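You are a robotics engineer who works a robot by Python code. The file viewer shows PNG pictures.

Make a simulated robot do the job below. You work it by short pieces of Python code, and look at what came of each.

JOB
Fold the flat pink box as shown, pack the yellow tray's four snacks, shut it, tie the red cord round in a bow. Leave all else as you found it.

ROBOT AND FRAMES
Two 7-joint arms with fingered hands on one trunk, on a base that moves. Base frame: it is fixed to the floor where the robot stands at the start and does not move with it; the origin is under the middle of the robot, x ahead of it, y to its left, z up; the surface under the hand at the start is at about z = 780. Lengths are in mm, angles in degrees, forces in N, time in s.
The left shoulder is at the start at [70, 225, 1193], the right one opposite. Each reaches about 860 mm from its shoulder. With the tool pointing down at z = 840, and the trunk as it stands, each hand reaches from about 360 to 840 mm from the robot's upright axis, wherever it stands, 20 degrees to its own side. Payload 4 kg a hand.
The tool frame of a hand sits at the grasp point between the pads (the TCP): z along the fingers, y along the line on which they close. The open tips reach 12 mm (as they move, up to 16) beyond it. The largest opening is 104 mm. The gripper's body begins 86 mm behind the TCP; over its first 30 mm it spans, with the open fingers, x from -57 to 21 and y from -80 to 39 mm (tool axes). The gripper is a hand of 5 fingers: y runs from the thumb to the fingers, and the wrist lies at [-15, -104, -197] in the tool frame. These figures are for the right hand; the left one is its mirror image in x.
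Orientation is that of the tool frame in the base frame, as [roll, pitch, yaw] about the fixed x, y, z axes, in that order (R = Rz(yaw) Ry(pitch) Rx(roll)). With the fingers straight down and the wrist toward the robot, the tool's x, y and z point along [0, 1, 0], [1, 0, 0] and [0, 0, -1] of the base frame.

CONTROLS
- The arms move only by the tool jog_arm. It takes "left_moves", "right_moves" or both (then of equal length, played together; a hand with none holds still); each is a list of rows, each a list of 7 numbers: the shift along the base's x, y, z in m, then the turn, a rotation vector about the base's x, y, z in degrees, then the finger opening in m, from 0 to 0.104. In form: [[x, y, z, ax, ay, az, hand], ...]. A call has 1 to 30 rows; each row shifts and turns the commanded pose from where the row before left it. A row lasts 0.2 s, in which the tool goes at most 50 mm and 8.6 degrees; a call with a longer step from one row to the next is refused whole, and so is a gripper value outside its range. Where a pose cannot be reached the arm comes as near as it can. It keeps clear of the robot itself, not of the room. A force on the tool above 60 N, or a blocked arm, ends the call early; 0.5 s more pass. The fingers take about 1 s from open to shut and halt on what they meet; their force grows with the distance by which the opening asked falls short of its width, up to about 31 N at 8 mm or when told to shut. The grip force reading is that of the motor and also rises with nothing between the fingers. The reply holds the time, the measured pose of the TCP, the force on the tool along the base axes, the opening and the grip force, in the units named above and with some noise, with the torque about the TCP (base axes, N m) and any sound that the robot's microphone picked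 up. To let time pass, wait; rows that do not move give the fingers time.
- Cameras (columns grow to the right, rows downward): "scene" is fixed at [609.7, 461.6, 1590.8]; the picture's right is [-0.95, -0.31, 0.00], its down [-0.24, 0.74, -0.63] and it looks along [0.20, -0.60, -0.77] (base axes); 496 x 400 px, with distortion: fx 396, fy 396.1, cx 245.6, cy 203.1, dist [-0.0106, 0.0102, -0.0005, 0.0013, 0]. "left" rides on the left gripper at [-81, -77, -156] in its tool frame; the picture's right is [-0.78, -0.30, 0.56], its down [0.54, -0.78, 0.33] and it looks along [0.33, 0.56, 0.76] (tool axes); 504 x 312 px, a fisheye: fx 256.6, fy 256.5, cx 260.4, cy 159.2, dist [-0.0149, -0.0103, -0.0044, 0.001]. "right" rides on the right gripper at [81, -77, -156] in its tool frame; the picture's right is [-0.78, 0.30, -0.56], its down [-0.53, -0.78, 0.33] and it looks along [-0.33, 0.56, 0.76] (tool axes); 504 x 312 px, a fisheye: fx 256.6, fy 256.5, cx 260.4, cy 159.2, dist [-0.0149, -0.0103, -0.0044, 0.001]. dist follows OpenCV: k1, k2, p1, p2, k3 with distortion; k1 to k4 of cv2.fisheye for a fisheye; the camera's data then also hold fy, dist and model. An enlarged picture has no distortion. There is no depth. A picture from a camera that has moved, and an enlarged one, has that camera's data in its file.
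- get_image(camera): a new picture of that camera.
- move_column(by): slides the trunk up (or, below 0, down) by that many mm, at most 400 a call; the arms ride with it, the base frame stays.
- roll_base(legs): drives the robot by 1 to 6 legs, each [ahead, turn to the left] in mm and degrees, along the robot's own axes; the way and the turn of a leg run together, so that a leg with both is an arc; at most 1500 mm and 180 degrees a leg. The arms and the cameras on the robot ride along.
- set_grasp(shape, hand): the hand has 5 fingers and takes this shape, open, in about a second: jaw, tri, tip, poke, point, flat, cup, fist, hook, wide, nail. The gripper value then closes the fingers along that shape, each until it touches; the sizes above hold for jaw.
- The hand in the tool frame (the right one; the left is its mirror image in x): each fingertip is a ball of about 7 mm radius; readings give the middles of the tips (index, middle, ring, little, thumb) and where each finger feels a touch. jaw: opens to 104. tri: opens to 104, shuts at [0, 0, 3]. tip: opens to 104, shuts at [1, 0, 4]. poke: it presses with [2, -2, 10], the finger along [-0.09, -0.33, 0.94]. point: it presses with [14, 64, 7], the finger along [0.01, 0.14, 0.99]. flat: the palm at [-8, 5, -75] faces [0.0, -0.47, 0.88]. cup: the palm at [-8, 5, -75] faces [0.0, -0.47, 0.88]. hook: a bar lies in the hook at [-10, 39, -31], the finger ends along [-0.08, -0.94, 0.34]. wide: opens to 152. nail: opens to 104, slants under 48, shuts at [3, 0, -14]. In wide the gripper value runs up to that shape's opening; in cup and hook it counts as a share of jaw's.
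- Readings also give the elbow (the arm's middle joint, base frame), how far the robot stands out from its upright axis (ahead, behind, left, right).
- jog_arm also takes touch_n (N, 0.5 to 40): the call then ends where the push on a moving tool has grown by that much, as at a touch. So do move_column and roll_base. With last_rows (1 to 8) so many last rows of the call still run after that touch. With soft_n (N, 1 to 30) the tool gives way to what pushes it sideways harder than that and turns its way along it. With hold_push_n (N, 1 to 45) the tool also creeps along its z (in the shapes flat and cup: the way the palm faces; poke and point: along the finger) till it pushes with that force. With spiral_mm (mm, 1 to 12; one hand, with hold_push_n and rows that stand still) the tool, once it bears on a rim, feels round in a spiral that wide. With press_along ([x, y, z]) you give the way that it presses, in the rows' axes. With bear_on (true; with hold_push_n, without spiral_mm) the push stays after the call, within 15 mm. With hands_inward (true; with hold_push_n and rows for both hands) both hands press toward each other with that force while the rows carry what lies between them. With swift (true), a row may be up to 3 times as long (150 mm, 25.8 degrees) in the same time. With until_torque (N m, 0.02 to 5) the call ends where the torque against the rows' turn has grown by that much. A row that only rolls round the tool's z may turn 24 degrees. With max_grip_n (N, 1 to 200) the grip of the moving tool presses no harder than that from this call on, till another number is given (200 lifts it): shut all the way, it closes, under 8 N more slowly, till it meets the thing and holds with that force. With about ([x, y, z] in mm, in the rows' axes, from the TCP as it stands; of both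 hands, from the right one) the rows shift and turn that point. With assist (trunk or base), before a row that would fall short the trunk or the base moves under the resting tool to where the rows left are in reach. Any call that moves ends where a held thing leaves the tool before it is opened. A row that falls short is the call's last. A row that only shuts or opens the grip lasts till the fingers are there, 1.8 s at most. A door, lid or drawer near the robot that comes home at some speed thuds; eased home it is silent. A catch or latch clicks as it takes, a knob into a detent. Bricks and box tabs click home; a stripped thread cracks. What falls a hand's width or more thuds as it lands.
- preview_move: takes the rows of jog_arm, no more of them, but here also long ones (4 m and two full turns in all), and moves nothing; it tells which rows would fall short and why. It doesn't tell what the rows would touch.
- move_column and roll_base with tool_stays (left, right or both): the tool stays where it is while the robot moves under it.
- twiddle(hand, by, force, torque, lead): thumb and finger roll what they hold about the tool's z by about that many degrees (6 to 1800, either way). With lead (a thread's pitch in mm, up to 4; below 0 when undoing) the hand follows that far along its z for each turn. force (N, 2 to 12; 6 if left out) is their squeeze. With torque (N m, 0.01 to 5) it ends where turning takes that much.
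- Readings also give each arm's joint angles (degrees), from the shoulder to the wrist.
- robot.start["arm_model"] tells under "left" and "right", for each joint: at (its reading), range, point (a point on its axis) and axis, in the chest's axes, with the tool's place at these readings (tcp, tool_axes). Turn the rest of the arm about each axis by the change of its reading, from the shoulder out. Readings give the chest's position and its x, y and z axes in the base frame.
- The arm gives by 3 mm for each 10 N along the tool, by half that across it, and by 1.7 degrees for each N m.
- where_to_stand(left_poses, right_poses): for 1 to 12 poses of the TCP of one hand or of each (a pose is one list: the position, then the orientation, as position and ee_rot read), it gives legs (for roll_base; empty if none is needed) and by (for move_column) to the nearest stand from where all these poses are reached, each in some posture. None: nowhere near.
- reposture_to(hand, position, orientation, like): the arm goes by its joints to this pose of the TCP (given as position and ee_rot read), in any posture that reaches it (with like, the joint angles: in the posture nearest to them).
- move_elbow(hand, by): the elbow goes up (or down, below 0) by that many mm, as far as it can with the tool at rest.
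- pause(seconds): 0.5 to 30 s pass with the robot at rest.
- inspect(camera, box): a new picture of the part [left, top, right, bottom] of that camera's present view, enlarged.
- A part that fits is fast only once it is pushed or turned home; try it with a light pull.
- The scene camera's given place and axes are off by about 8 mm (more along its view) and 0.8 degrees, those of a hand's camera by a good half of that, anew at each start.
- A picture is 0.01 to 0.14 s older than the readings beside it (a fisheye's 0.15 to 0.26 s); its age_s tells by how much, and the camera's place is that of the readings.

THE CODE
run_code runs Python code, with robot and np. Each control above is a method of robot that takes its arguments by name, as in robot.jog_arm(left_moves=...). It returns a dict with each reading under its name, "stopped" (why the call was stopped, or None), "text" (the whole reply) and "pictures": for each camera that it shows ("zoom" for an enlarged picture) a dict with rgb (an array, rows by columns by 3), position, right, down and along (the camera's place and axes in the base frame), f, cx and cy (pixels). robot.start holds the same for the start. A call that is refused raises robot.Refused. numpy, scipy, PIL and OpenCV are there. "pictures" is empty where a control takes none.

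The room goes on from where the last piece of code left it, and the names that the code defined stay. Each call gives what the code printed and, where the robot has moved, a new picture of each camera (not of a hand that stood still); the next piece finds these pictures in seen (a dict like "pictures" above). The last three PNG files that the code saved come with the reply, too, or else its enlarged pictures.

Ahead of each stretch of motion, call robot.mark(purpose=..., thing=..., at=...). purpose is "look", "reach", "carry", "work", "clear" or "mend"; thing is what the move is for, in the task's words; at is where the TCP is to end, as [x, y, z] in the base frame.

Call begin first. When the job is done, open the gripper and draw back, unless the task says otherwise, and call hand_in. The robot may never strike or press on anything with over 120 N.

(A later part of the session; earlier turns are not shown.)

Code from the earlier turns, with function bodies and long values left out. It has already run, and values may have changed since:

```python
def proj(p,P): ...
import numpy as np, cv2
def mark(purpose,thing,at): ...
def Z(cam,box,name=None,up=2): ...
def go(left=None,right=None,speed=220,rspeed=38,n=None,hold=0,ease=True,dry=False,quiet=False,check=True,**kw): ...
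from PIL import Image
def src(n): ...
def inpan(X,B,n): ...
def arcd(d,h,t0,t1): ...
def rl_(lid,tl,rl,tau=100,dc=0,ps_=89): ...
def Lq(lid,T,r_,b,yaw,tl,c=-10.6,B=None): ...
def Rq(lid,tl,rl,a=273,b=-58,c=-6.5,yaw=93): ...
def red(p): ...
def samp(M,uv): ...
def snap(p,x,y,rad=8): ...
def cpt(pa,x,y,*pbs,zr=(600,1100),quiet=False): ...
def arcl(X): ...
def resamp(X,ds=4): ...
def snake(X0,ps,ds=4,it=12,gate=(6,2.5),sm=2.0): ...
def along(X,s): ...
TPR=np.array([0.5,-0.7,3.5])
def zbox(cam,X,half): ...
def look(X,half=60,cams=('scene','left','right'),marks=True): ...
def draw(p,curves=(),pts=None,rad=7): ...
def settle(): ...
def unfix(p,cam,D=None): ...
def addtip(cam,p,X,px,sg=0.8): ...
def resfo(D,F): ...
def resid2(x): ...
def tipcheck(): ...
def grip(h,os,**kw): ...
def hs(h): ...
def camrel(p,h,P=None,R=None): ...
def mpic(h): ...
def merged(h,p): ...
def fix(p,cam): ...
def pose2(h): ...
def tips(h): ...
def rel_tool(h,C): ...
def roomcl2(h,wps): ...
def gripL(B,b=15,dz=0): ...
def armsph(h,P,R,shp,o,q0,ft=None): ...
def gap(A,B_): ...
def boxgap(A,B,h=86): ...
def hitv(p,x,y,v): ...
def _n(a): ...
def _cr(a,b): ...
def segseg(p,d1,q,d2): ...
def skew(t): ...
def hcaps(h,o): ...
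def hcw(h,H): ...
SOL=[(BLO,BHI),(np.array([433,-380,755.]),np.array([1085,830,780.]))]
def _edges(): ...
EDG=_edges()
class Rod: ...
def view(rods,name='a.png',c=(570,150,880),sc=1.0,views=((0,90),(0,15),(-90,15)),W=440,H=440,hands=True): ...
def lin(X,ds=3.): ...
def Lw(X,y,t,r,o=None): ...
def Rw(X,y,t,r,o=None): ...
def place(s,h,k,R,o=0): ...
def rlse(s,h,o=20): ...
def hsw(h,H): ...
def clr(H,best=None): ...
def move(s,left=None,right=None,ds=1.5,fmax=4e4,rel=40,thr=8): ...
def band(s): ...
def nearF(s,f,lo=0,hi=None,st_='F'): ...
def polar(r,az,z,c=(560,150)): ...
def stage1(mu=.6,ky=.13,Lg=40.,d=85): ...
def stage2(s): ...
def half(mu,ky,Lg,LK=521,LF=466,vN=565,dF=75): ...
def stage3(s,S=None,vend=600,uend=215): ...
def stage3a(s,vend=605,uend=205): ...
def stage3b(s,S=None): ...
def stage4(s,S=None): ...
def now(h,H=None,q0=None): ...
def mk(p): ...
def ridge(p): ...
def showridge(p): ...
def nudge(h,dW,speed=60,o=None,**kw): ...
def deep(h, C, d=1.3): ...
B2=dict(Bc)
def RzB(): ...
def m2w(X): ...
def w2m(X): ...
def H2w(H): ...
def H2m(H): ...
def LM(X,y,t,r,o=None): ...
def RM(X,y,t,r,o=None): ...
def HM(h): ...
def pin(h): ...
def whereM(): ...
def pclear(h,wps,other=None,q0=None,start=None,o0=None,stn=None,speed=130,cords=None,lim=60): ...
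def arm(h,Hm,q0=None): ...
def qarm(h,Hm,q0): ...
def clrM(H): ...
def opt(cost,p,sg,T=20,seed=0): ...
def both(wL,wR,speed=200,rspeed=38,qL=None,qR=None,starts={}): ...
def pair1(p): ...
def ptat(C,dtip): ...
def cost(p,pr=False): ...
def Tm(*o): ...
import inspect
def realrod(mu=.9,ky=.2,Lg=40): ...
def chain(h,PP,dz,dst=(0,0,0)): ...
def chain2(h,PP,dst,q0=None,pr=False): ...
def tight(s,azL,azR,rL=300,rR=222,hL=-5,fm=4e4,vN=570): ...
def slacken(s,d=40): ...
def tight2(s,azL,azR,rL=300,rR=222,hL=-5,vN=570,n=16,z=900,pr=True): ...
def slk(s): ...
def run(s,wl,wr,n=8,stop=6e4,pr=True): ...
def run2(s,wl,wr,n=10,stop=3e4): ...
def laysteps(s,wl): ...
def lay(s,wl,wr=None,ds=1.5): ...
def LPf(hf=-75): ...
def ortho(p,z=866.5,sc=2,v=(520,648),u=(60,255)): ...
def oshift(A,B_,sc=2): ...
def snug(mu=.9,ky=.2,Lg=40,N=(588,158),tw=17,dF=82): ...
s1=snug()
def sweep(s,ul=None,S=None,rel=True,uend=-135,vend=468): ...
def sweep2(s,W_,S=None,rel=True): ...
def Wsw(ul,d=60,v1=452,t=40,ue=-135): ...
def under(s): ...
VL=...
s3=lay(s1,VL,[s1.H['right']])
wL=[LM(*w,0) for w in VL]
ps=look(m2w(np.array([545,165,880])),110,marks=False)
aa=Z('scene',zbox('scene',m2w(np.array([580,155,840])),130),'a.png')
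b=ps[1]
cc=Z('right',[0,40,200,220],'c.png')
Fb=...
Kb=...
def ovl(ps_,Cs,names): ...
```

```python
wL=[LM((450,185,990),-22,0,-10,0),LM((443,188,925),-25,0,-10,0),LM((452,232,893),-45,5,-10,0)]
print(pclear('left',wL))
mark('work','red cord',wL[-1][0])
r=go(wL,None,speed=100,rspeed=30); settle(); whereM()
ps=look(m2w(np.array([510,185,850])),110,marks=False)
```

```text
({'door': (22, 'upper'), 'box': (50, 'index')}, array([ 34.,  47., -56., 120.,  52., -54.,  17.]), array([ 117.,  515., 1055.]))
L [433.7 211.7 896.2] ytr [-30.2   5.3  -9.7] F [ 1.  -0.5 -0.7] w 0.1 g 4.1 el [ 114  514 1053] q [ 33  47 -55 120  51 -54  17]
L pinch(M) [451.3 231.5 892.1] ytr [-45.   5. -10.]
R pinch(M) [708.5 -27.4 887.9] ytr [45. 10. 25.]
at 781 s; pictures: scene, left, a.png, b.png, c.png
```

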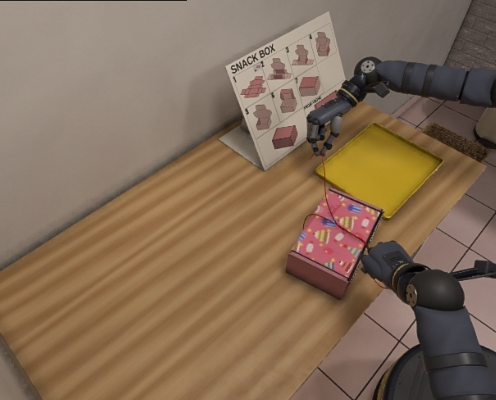

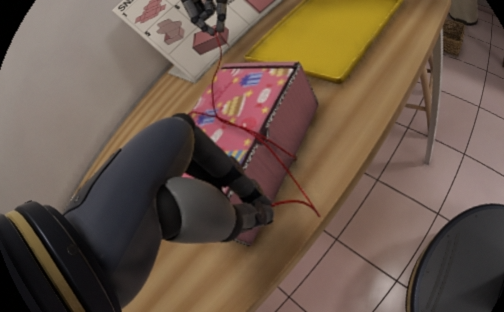

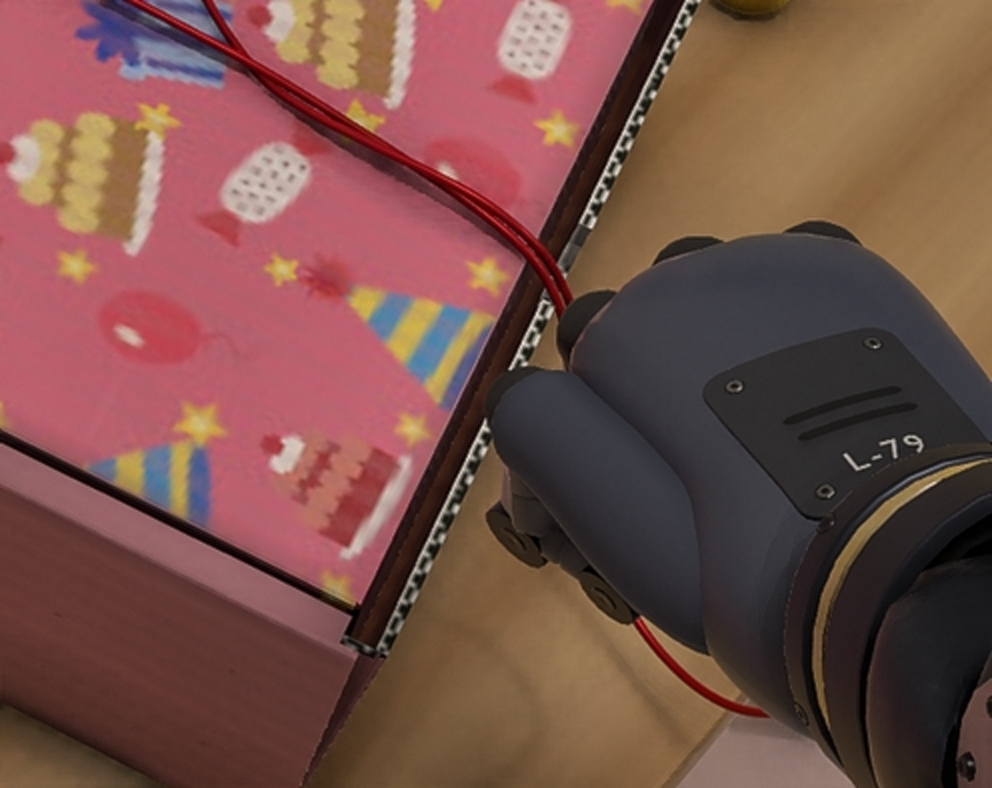

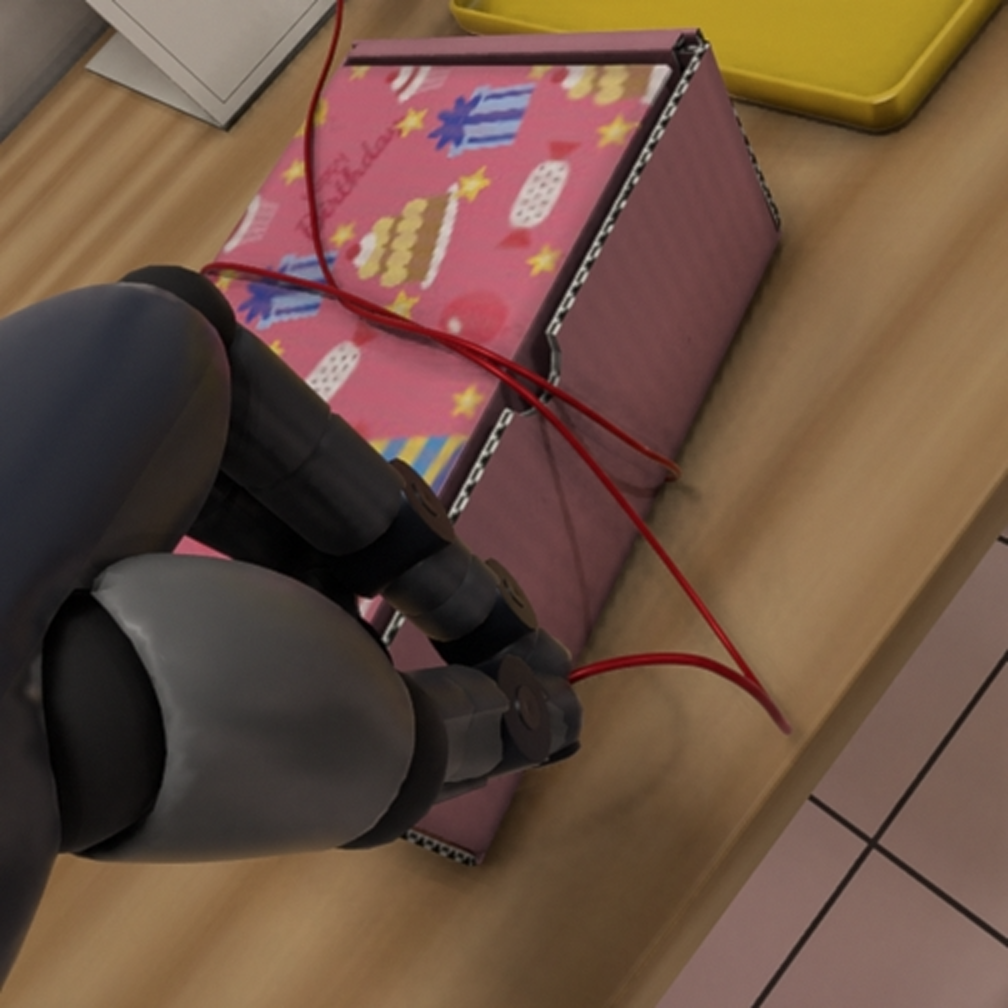

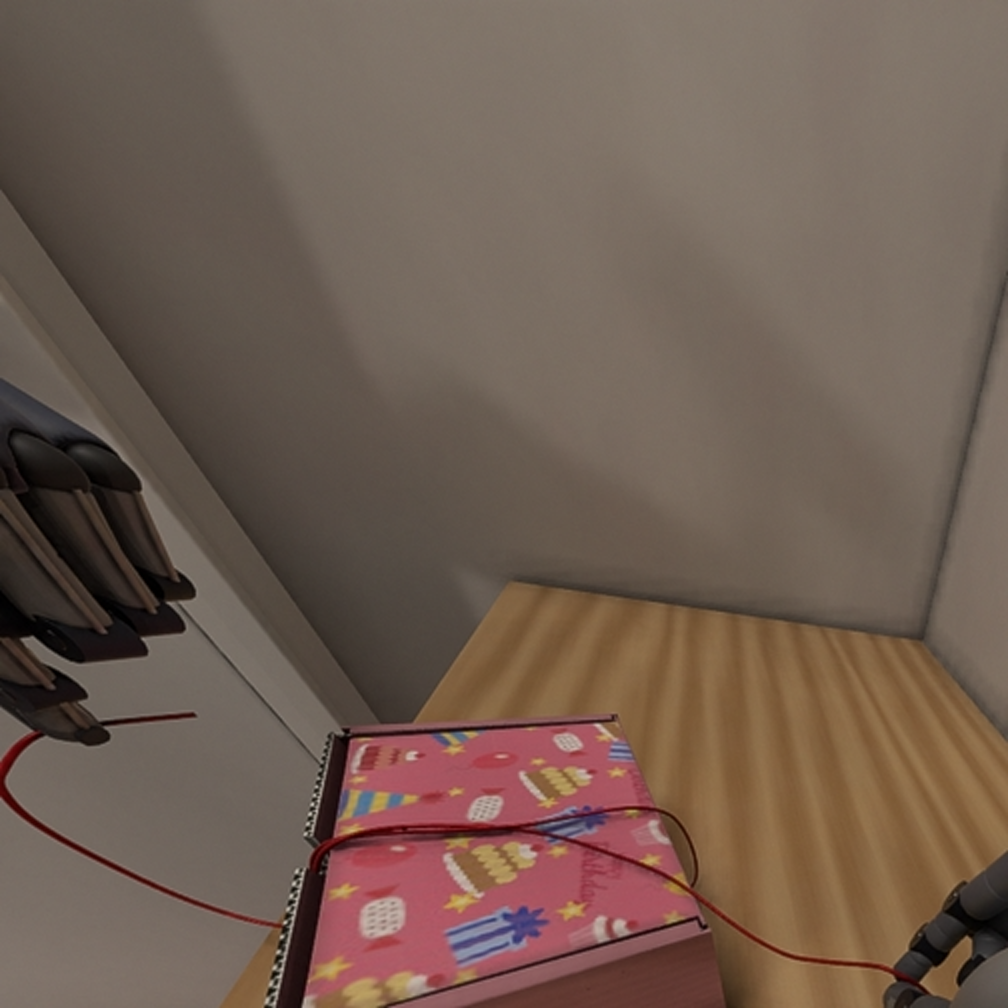

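```python
wL=[LM((520,232,895),-62,10,-10,0),LM((590,216,884),-75,10,-25,0)]
for k in (1,2): print(pclear('left',wL[:k],other=now('right')))
Kc=snake(m2w(np.array([[545,160,870],[515,165,868],[490,172,845],[465,185,810],[440,200,800],[425,210,830],[428,215,875],[440,222,892],[451,231,892]])),ps,gate=(14,2.5),it=20); print(w2m(Kc).round()[::4]); ovl(ps[1:],[Kc],['b.png','c.png'])
```

```text
({'door': (23, 'upper'), 'box': (21, 'thumb')}, array([ 43.,  42., -57.,  99.,  82., -51., -21.]), array([ 164.,  504., 1064.]))
({'door': (23, 'upper'), 'box': (10, 'thumb')}, array([ 55.,  20., -55.,  52., 104., -74., -51.]), array([ 273.,  422., 1077.]))
len 252 seen [32 65 54] of 67 rms [0.56 0.28 0.3 ]
[[545. 155. 872.]
 [530. 157. 872.]
 [518. 160. 867.]
 [508. 163. 858.]
 [499. 167. 843.]
 [489. 173. 825.]
 [476. 182. 809.]
 [463. 190. 799.]
 [453. 197. 800.]
 [444. 202. 807.]
 [438. 206. 816.]
 [433. 209. 827.]
 [431. 210. 843.]
 [429. 210. 859.]
 [431. 212. 873.]
 [437. 215. 882.]
 [445. 223. 889.]]
at 781 s; pictures: b.png, c.png
```

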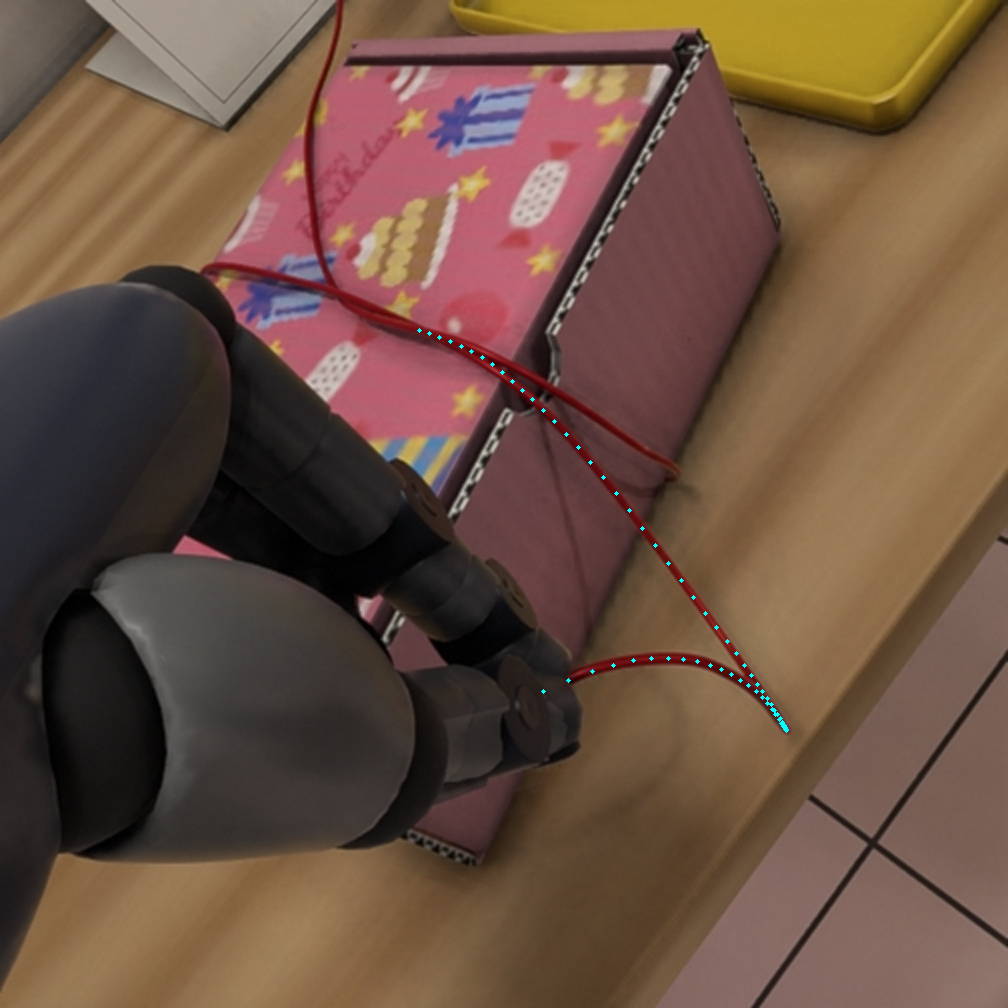

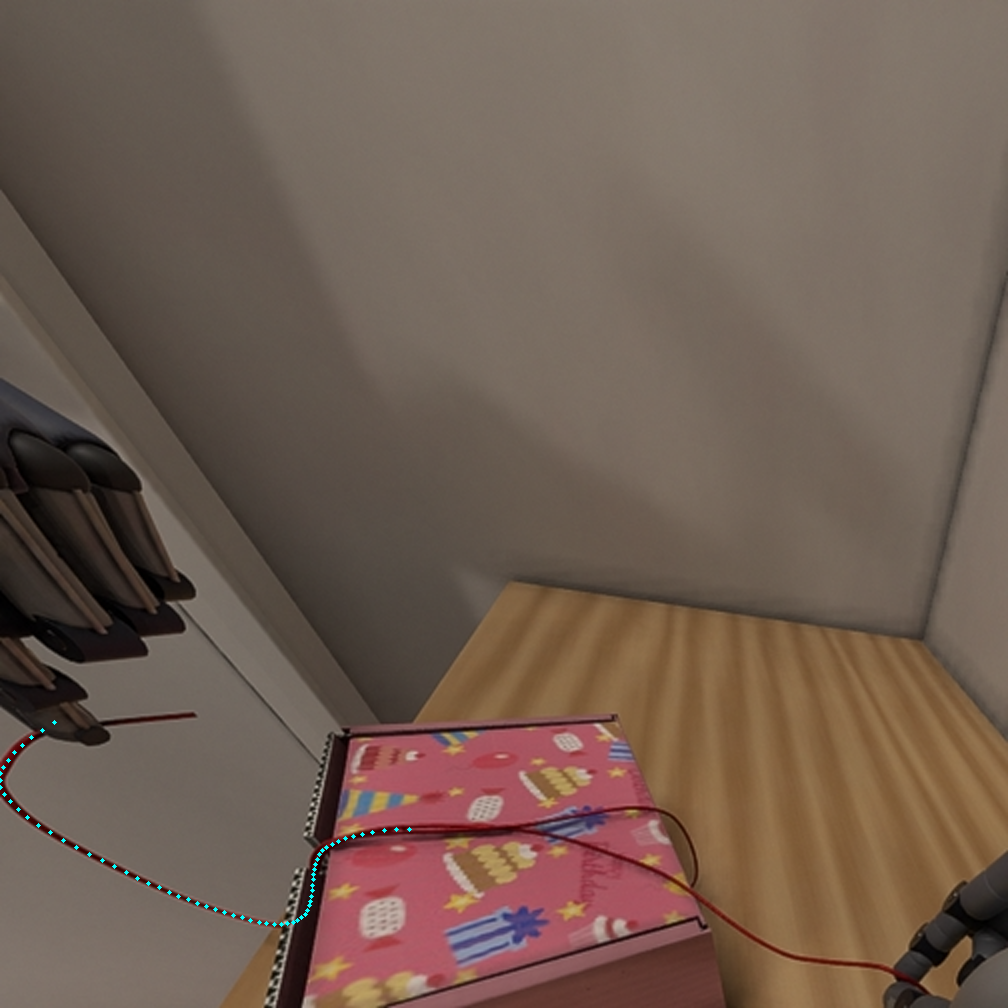

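```python
mark('work','red cord',wL[-1][0])
r=go(wL,None,speed=70,rspeed=25); settle(); whereM()
ps=look(m2w(np.array([520,190,855])),95,marks=False)
```

```text
L [573.4 232.1 885.6] ytr [-60.   10.3 -24.9] F [ 0.1 -0.5  0.6] w 0.1 g 4.2 el [ 272  422 1074] q [ 55  20 -54  53 103 -75 -51]
L pinch(M) [590.4 215.2 882. ] ytr [-75.  10. -25.]
R pinch(M) [708.5 -27.4 887.9] ytr [45. 10. 25.]
at 784 s; pictures: scene, left, a.png, b.png, c.png
```

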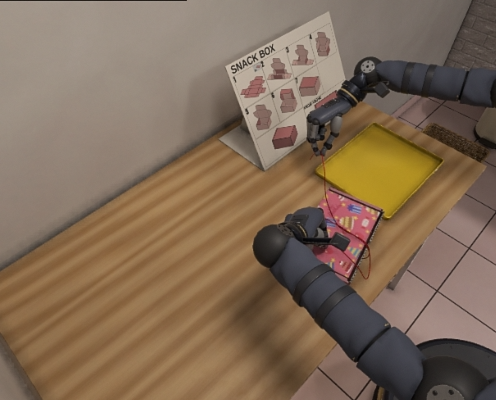

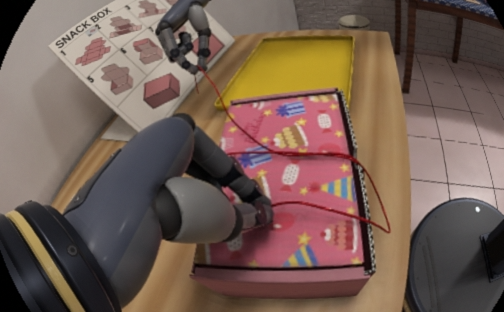

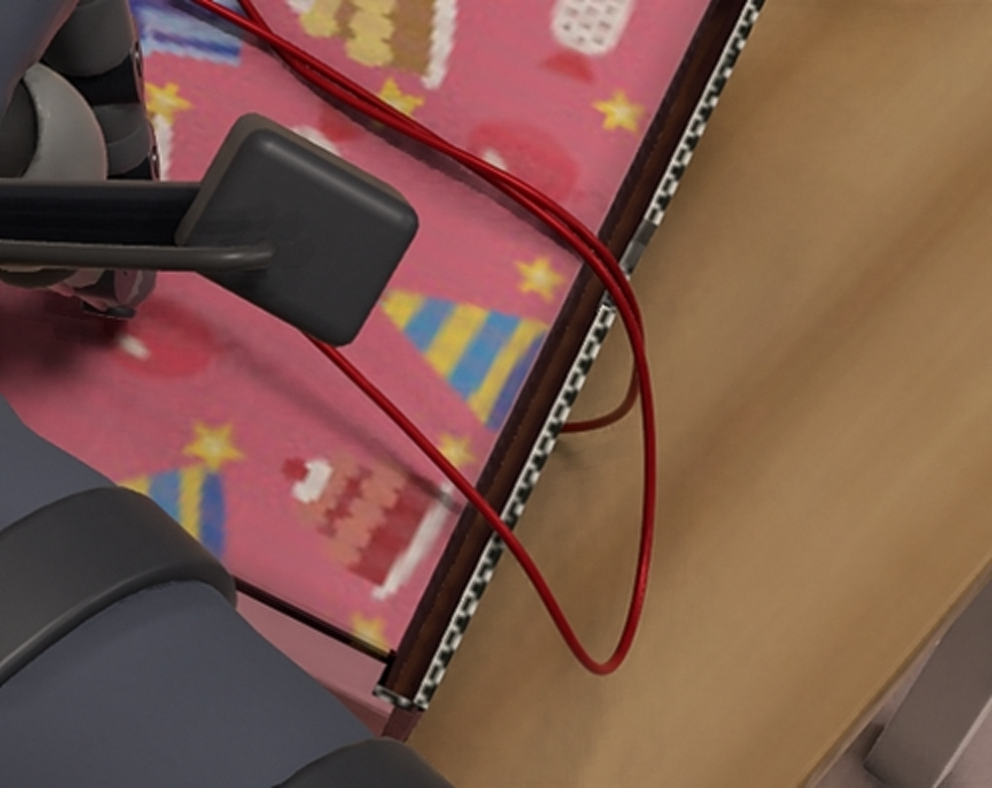

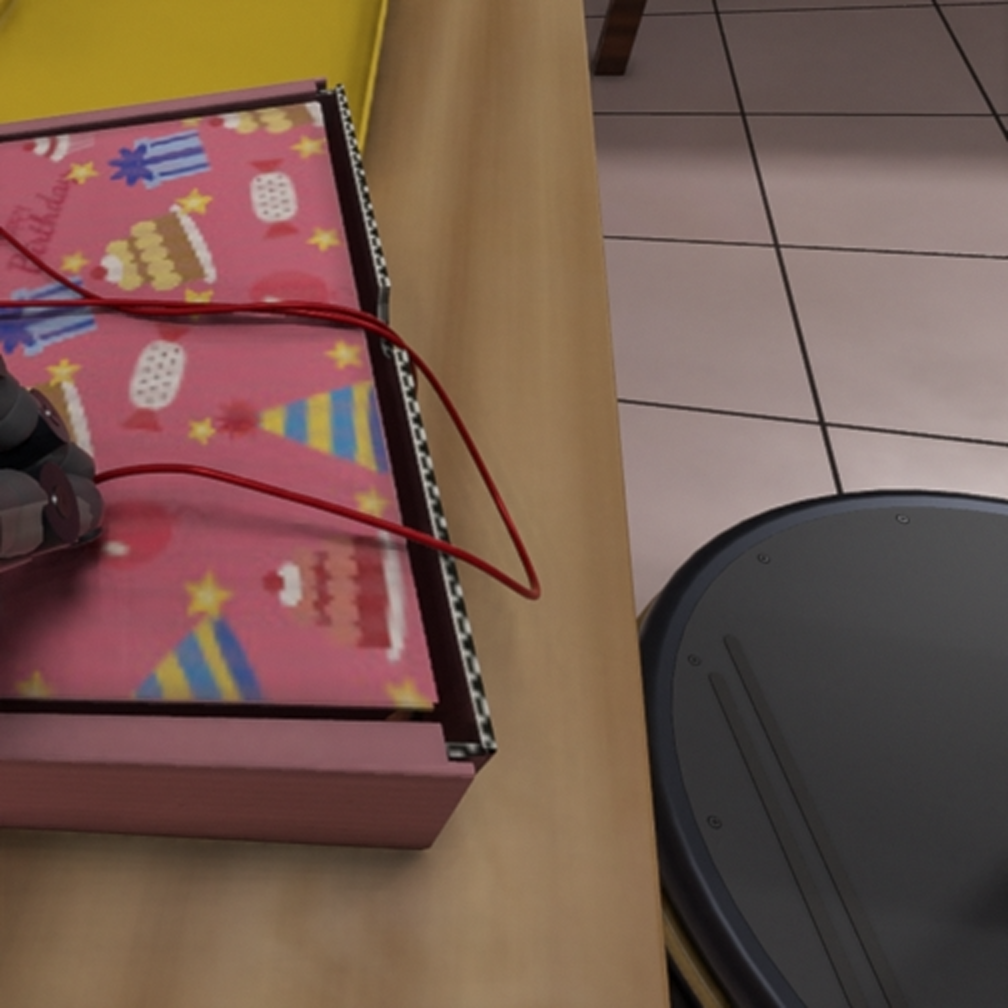

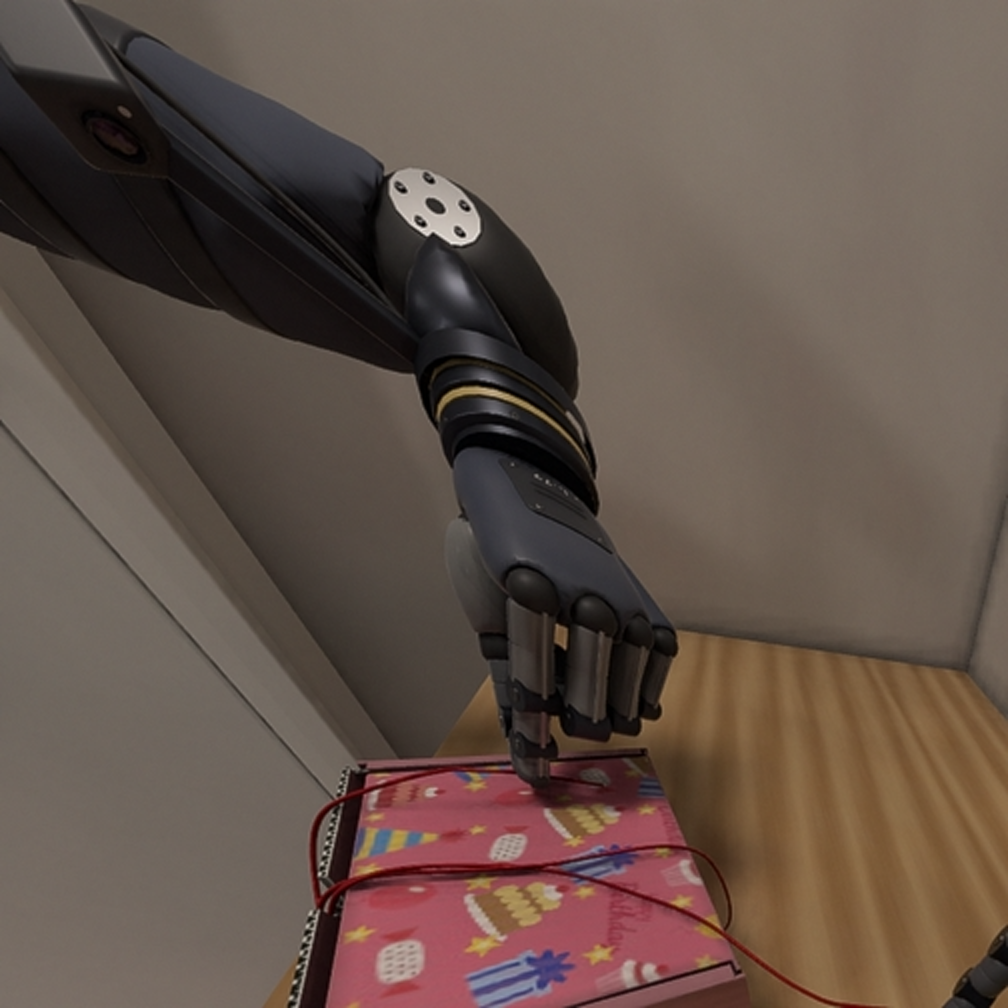

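```python
a,b,c=ps
Xa=Tm((a,603,672),(b,534,596)); Xe=Tm((a,492,520),(b,440,547))
Kc=snake(np.r_[m2w(np.array([[545,156,871],[518,160,867],[505,165,855],[492,182,838]])),[Xa,Xe],m2w(np.array([[560,212,880],[583,213,883]]))],ps,gate=(12,2.5),it=20); print(w2m(Kc).round()[::3]); ovl(ps,[Kc],['a.png','b.png','c.png'])
W_=Wsw(232,10); wR=[RM(*w,0) for w in W_]
for k in range(1,len(wR)+1): print(k,pclear('right',wR[:k],other=now('left'))[0])
n,X,r=hsw('left',HM('left')); print([(n[i],X[i].round(),r[i]) for i in range(len(n)) if 'cam' in n[i]])
```

```text
[484. 216. 825.] [1. 1.]
[512. 223. 867.] [0.1 0.1]
len 240 seen [51 62 62] of 62 rms [0.94 0.31 0.3 ]
[[545. 155. 872.]
 [533. 157. 872.]
 [522. 159. 869.]
 [513. 161. 864.]
 [505. 165. 857.]
 [500. 171. 849.]
 [494. 181. 841.]
 [489. 193. 833.]
 [486. 203. 827.]
 [484. 211. 826.]
 [485. 218. 832.]
 [489. 223. 841.]
 [494. 226. 851.]
 [501. 226. 860.]
 [510. 224. 868.]
 [521. 222. 873.]
 [533. 220. 878.]
 [543. 218. 882.]
 [554. 216. 886.]
 [565. 214. 887.]
 [578. 212. 885.]]
1 {'sheet': (59, 'little')}
2 {'sheet': (59, 'little')}
3 {'sheet': (59, 'little')}
4 {'table': (43, 'thumb'), 'box': (28, 'middle')}
5 {'table': (8, 'thumb'), 'sheet': (59, 'little'), 'box': (28, 'middle')}
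6 {'table': (7, 'thumb'), 'box': (28, 'middle'), 'trunk': (49, 'wrist')}
7 {'table': (6, 'thumb'), 'sheet': (59, 'little'), 'box': (29, 'middle'), 'trunk': (50, 'wrist')}
8 {'table': (6, 'thumb'), 'tray': (35, 'little'), 'box': (6, 'middle'), 'trunk': (49, 'wrist')}
[('cam', array([ 548.,  319., 1055.]), np.float64(23.0))]
at 784 s; pictures: a.png, b.png, c.png
```

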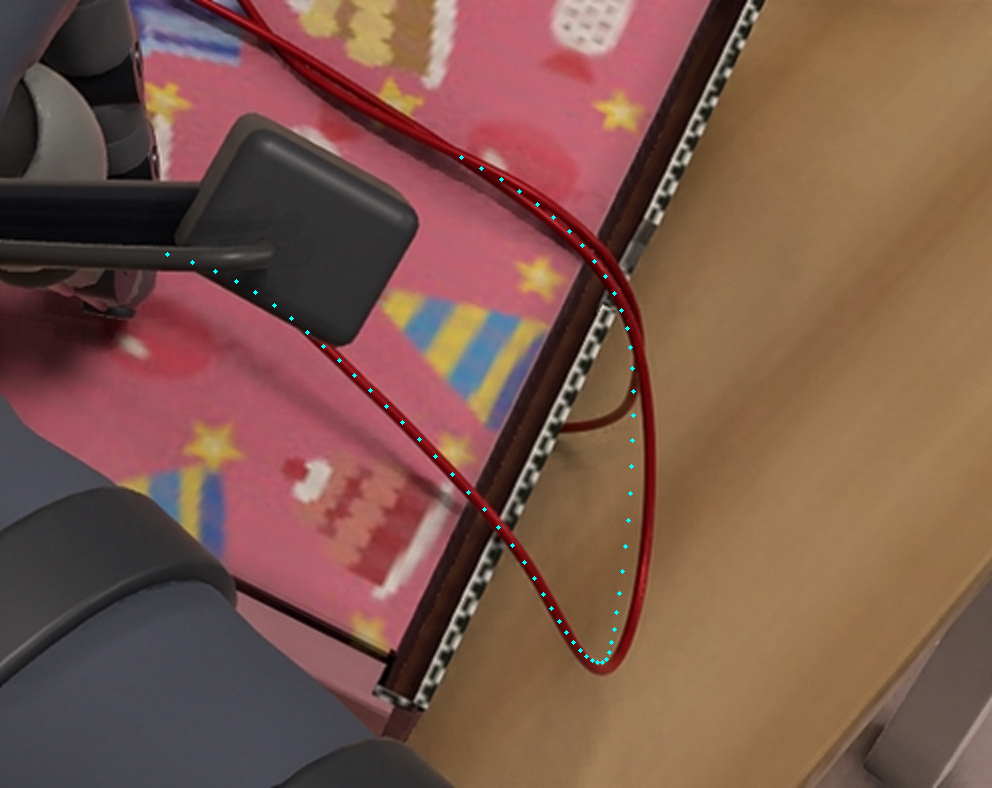

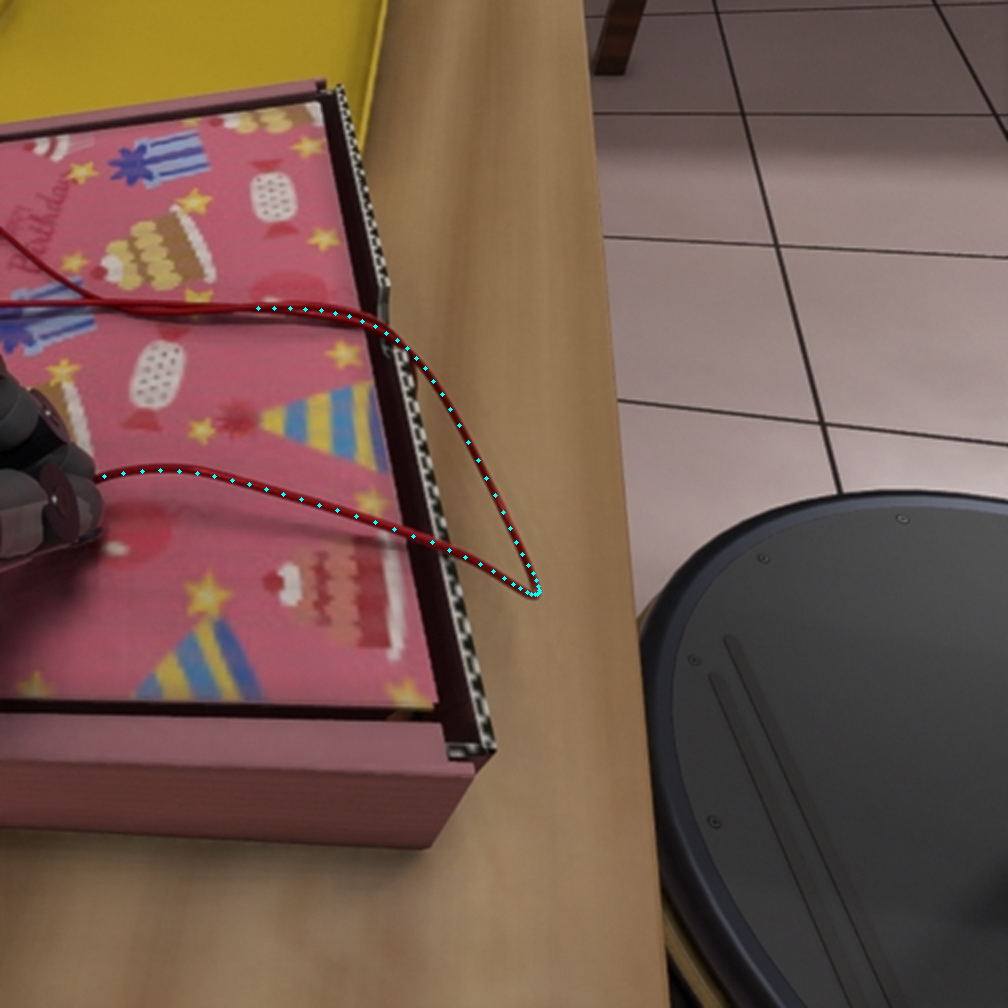

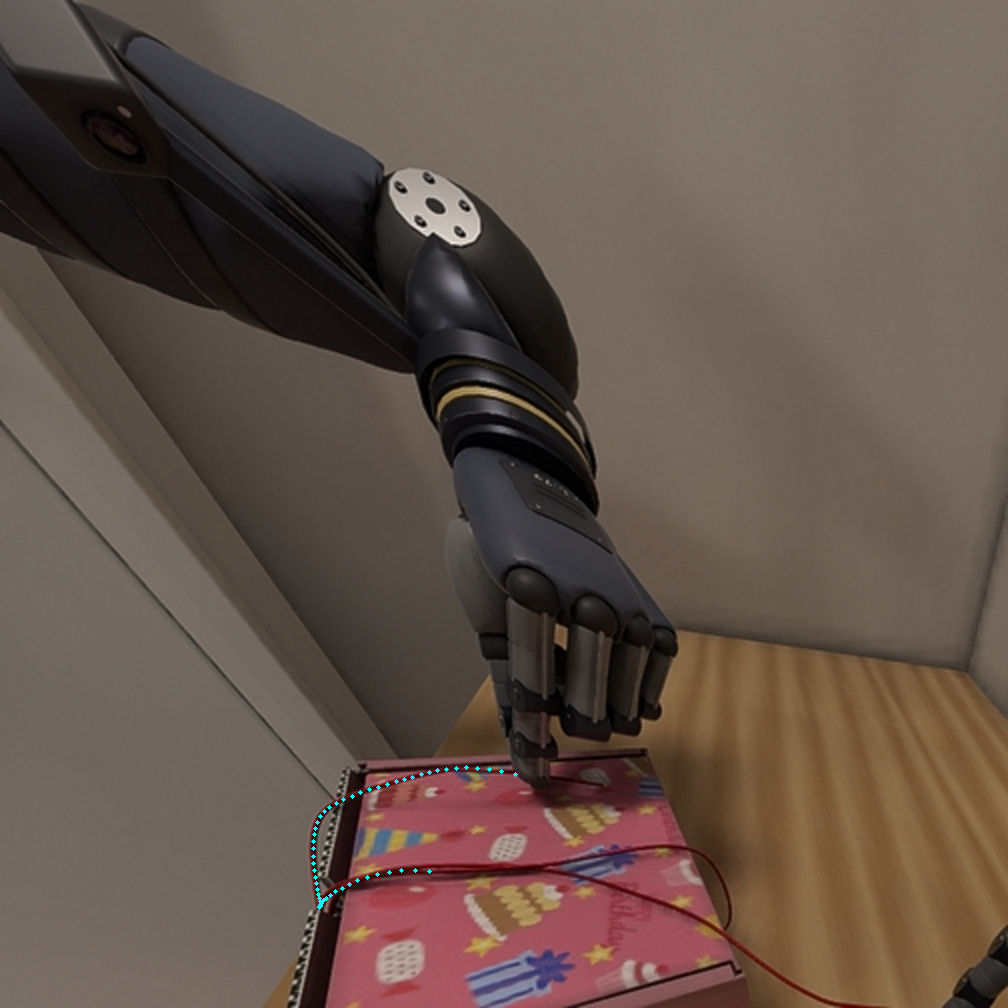

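```python
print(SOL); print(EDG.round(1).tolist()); src('clr'); src('hcw')
zb=Z('left',zbox('left',m2w(np.array([512,160,860])),35),'b.png'); za=Z('scene',zbox('scene',m2w(np.array([512,160,860])),35),'a.png')
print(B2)
```

```text
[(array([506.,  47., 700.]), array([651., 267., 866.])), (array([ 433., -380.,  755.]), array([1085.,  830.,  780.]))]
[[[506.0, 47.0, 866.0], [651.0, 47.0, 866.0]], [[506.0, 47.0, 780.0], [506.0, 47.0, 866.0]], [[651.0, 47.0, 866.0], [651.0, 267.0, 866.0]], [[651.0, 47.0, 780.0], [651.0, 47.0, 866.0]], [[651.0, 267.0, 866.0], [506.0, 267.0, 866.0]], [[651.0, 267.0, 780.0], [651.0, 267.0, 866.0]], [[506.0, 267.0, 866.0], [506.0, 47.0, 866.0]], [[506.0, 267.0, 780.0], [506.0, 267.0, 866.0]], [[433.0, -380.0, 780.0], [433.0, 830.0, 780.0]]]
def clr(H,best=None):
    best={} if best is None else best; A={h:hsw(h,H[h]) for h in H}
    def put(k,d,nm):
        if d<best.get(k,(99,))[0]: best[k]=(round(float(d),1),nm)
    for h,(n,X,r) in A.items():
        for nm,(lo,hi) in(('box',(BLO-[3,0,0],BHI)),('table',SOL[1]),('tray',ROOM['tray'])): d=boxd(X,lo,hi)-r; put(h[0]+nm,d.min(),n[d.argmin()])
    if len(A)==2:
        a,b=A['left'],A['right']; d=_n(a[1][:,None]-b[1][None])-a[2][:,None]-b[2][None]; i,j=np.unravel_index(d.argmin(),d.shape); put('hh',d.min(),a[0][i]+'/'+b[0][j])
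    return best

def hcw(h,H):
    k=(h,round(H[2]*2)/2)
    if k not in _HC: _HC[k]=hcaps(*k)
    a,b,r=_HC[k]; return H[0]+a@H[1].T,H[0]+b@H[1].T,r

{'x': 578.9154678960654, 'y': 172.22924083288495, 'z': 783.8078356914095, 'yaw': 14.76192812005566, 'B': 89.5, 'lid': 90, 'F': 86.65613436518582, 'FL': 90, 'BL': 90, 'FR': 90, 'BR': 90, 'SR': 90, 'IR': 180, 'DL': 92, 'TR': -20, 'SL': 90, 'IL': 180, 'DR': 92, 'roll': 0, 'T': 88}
at 784 s; pictures: b.png, a.png
```

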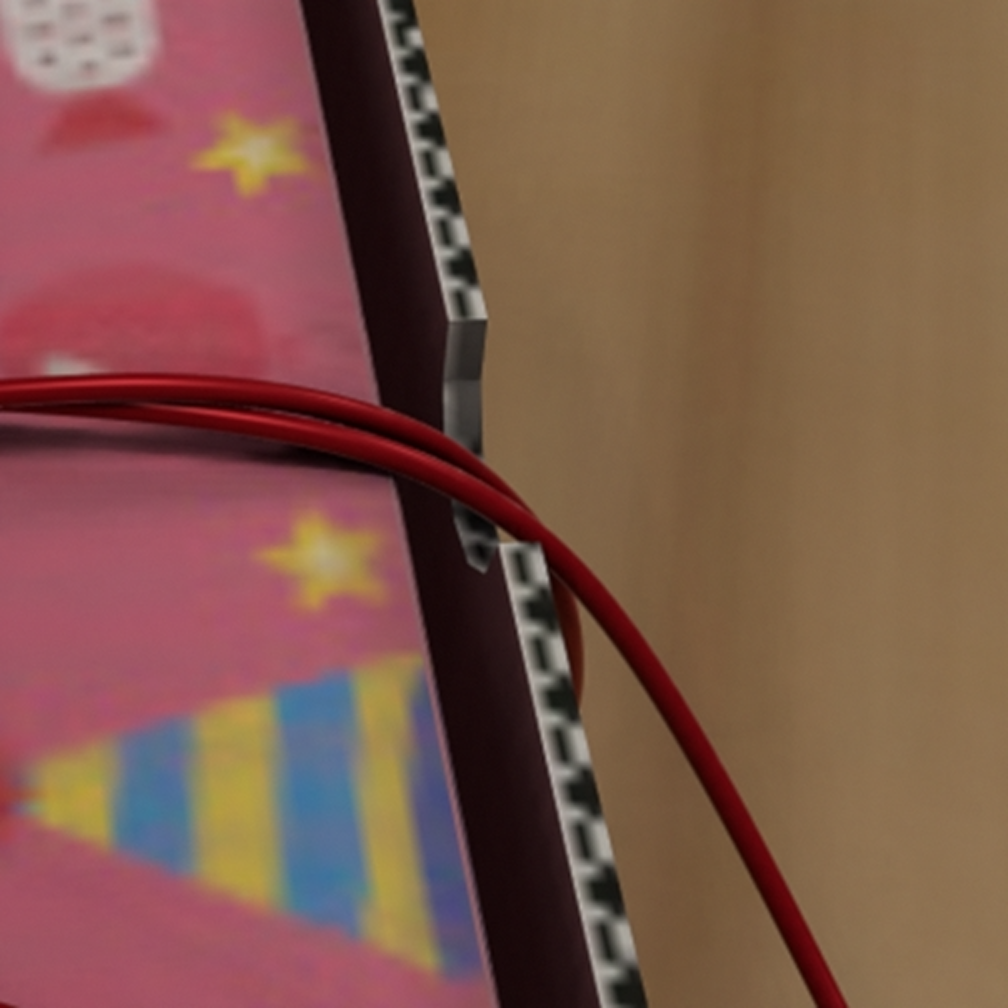

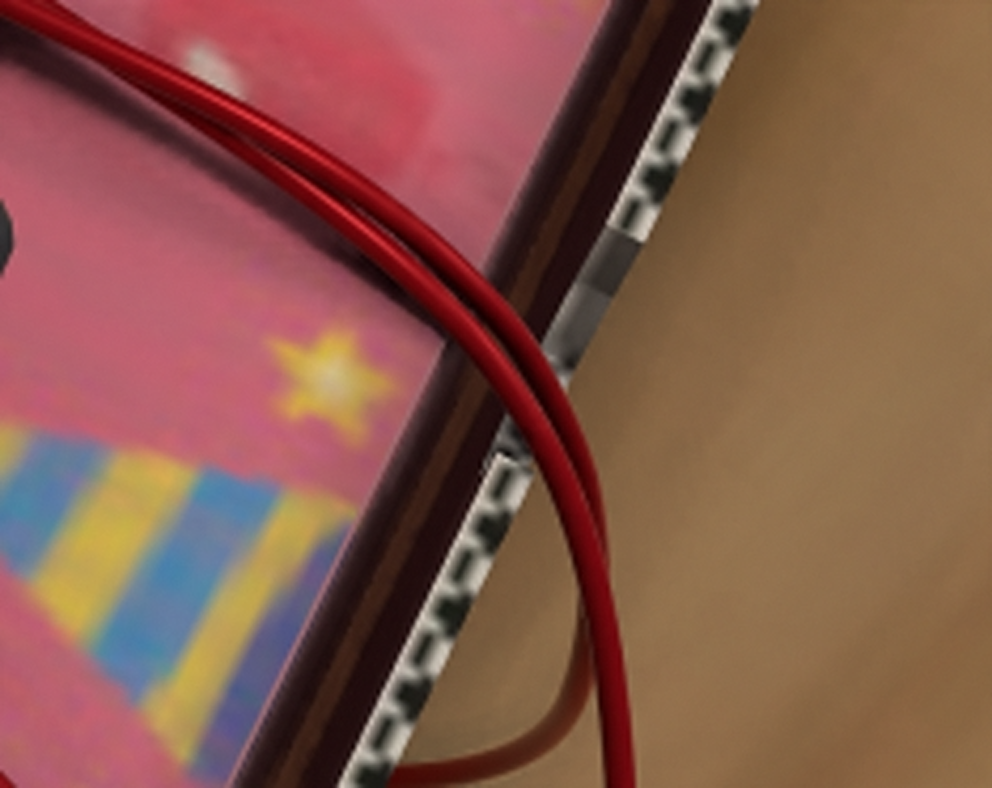

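```python
import textwrap
st_src=textwrap.dedent(inspect.getsource(Rod.step)).replace('CI.append(i+1000*j)','CI.append(i+200*j)'); _g={}; exec(st_src,globals(),_g); Rod.step=_g['step']
A_=lambda *x:np.array(x,float)
SOL=[(A_(519,47,700),A_(651,267,866.5)),SOL[1],(A_(510.5,47,700),A_(530,141,864.5)),(A_(510.5,173,700),A_(530,267,864.5)),(A_(510.5,130,700),A_(530,185,852))]
EDG=np.array([[[510.5,47,865],[651,47,866.5]],[[510.5,47,780],[510.5,47,864.5]],[[651,47,866.5],[651,267,866.5]],[[651,47,780],[651,47,866.5]],[[651,267,866.5],[510.5,267,865]],[[651,267,780],[651,267,866.5]],[[519,267,866.5],[519,47,866.5]],[[510.5,267,780],[510.5,267,864.5]],
 [[510.5,267,864.5],[510.5,173,864.5]],[[510.5,141,864.5],[510.5,47,864.5]],[[510.5,173,864.5],[510.5,173,852]],[[510.5,141,864.5],[510.5,141,852]],[[510.5,173,852],[510.5,141,852]],[[510.5,173,864.5],[519,173,864.5]],[[510.5,141,864.5],[519,141,864.5]],[[433,-380,780],[433,830,780]]],float)
BLO=A_(510.5,47,700)
HL0=Lw((435.1,424.2,892.7),-6,8,-10,0); HR0=HM('right')
def snug(mu=.9,ky=.2,Lg=40,N=(588,158),tw=17,dF=82,mus=None):
    A=np.array([N[0]-tw/2,N[1]+3,870.2]); Bq=np.array([N[0]+tw/2,N[1]-3,870.2]); ax=(Bq-A)/_n(Bq-A); lf=np.cross([0,0,1],ax); th=np.linspace(0,2*np.pi,25); c=A+np.outer(th/(2*np.pi),Bq-A); off=(-np.outer(np.cos(th),lf)+np.outer(np.sin(th),[0,0,1]))*1.7
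    PRp=HR0[0]+HR0[1]@TPR; PLp=np.array([435.1,424.2,892.7]); d=np.array([.55,-.65,-.5])
    F_=np.r_[[[521,142,781.3],[510,143,781.3],[506,145,788],[506,158,853],[512,160,866],[519,161,870]],c+off,[[650,70,872],PRp-d*8,PRp,PRp+d*20,PRp+d*20+np.array([.35,-.25,-.9])*(dF-20)]]
    dl=HL0[1]@np.array([.97,0,-.2]); K_=np.r_[[[642,153,781.3],[653,153,781.3],[656,152,788],[656,146,861],[651,146,870]],(c-off)[::-1],[[520,268,873],PLp-dl*10,PLp,PLp+dl*29]]
    s=Rod(lin(F_,1.5),lin(K_,1.5),mu=mu,mus=mus or mu,ky=9,Lg=Lg); place(s,'left',s.idx('K',29),HL0[1]); place(s,'right',s.idx('F',dF),HR0[1]); s.ky=ky
    (PL_,RL_,_),(PR_,RR_,_)=s.H['left'],s.H['right']; s.relax(10)
    s.move(left=[(PL_+np.array([-.5,.86,0])*15,RL_,0)],right=[(PR_+np.array([.55,-.83,0])*15,RR_,0)],fmax=2e4,ds=.5,rel=3); s.move(left=[(PL_,RL_,0)],right=[(PR_,RR_,0)],rel=40); return s
VX=[((460,330,1020),-15,0,-10),((464,150,1075),-20,0,-10),((450,185,990),-22,0,-10),((443,188,925),-25,0,-10),((451,231.5,892),-45,5,-10),((520,232,895),-62,10,-10),((590.4,215.2,882),-75,10,-25)]
Kr=w2m(Kc); S3=[]
for mu,Lg in((.9,40),(.6,40),(.6,34),(.9,34)):
    s=snug(mu=mu,Lg=Lg); s=lay(s,VX,[s.H['right']]); K2=lin(s.x[s.nF:],1.); print(mu,Lg,'fit',_n(Kr[:,None]-K2[None]).min(1).mean().round(1)); S3.append(s)
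view(S3,W=380,H=230,sc=1.2,c=(540,180,845),hands=False)
```

```text
left grab at [435. 426. 893.] tip dir in tool [ 0.98  0.   -0.2 ]
right grab at [709. -28. 888.] tip dir in tool [-0.99 -0.09  0.08]
taut at 21 / 30 {'left': array([430., 437., 896.]), 'right': array([716., -38., 891.])}
(0, 7, [576, 157, 870]) loop u 180.0 234.0 v 473.0 z 821.0
0.9 40 fit 9.1
left grab at [435. 426. 893.] tip dir in tool [ 0.98  0.   -0.2 ]
right grab at [709. -28. 888.] tip dir in tool [-0.99 -0.09  0.08]
taut at 22 / 30 {'left': array([430., 437., 896.]), 'right': array([717., -39., 891.])}
(4, 13, [550, 157, 873]) loop u 162.0 223.0 v 478.0 z 820.0
0.6 40 fit 4.8
left grab at [435. 426. 893.] tip dir in tool [ 0.98  0.   -0.2 ]
right grab at [709. -28. 888.] tip dir in tool [-0.99 -0.09  0.08]
taut at 23 / 30 {'left': array([430., 437., 896.]), 'right': array([717., -39., 891.])}
(0, 7, [578, 156, 869]) loop u 178.0 229.0 v 480.0 z 815.0
0.6 34 fit 7.7
left grab at [435. 426. 893.] tip dir in tool [ 0.98  0.   -0.2 ]
right grab at [709. -28. 888.] tip dir in tool [-0.99 -0.09  0.08]
taut at 21 / 30 {'left': array([430., 437., 896.]), 'right': array([716., -38., 891.])}
(-2, 5, [585, 156, 869]) loop u 181.0 230.0 v 481.0 z 814.0
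0.9 34 fit 9.2
at 784 s; pictures: a.png
```

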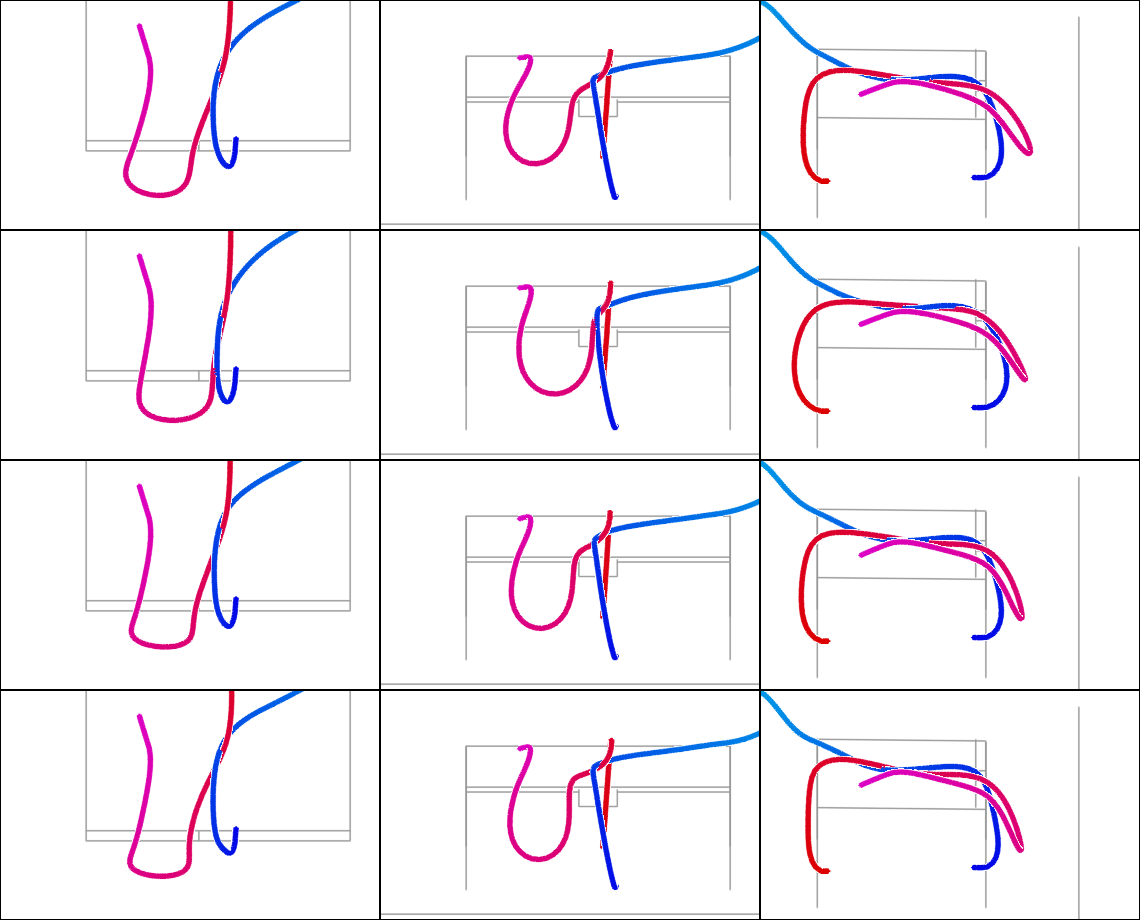

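```python
sB=S3[1]
def Wsw(ul,d=10,v1=455,t=40,ue=85,ve=480): return [((580,100,1050),30,10,15),((485,ul-15,1020),25,20,15),((v1,ul+d,925),20,30,15),((v1+10,ul+d,835),15,t,15),((v1+10,ul+d-10,801),10,t,15),((v1,ul-25,800),10,t,15),((v1,ul-85,800),10,t-5,15),((ve-10,ue+25,800),15,t-10,20),((ve,ue,800),20,t-15,20)]
S4=[];S4h=[]
for vL,uL in((615,215),(630,218)):
    s_=sB.cp(); s_.move(left=[Lw((vL,uL,882),-75,10,-25)],rel=30); ov=s_.x[s_.nF+30:]; ov=ov[ov[:,0]<508]; print('apex',ov[ov[:,0].argmin()].round(),ov[:,1].max().round())
    for d in(10,25):
        S=[]; s=sweep2(s_,Wsw(226,d,ue=70),S); print(vL,d,under(s)); S4.append(s); S4h.append(S[-1])
view(S4,W=380,H=230,sc=1.2,c=(520,170,835),hands=False); view(S4h,'b.png',W=380,H=230,sc=1.2,c=(520,170,835))
```

```text
apex [477. 197. 836.] 221.0
   close {'rbox': (-2.7, 'middle')}
   close {'rbox': (-2.7, 'middle')}
   close {'rbox': (-1.7, 'middle')}
(8, 13, [543, 161, 870]) 440
615 10 [(144, 1), (152, 1)]
   close {'rbox': (-2.7, 'middle')}
   close {'rbox': (-2.7, 'middle')}
   close {'rbox': (-1.7, 'middle')}
(8, 13, [544, 161, 870]) 430
615 25 [(144, 1), (152, 1), (176, 1), (184, 1)]
apex [478. 191. 846.] 221.0
   close {'rbox': (-2.7, 'middle')}
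   close {'rbox': (-2.7, 'middle')}
   close {'rbox': (-1.7, 'middle')}
(8, 13, [543, 160, 870]) 554
630 10 [(144, 1), (152, 1)]
   close {'rbox': (-2.7, 'middle')}
   close {'rbox': (-2.7, 'middle')}
   close {'rbox': (-1.7, 'middle')}
(8, 13, [544, 160, 869]) 576
630 25 [(176, 1), (184, 1), (192, 1)]
at 784 s; pictures: a.png, b.png
```

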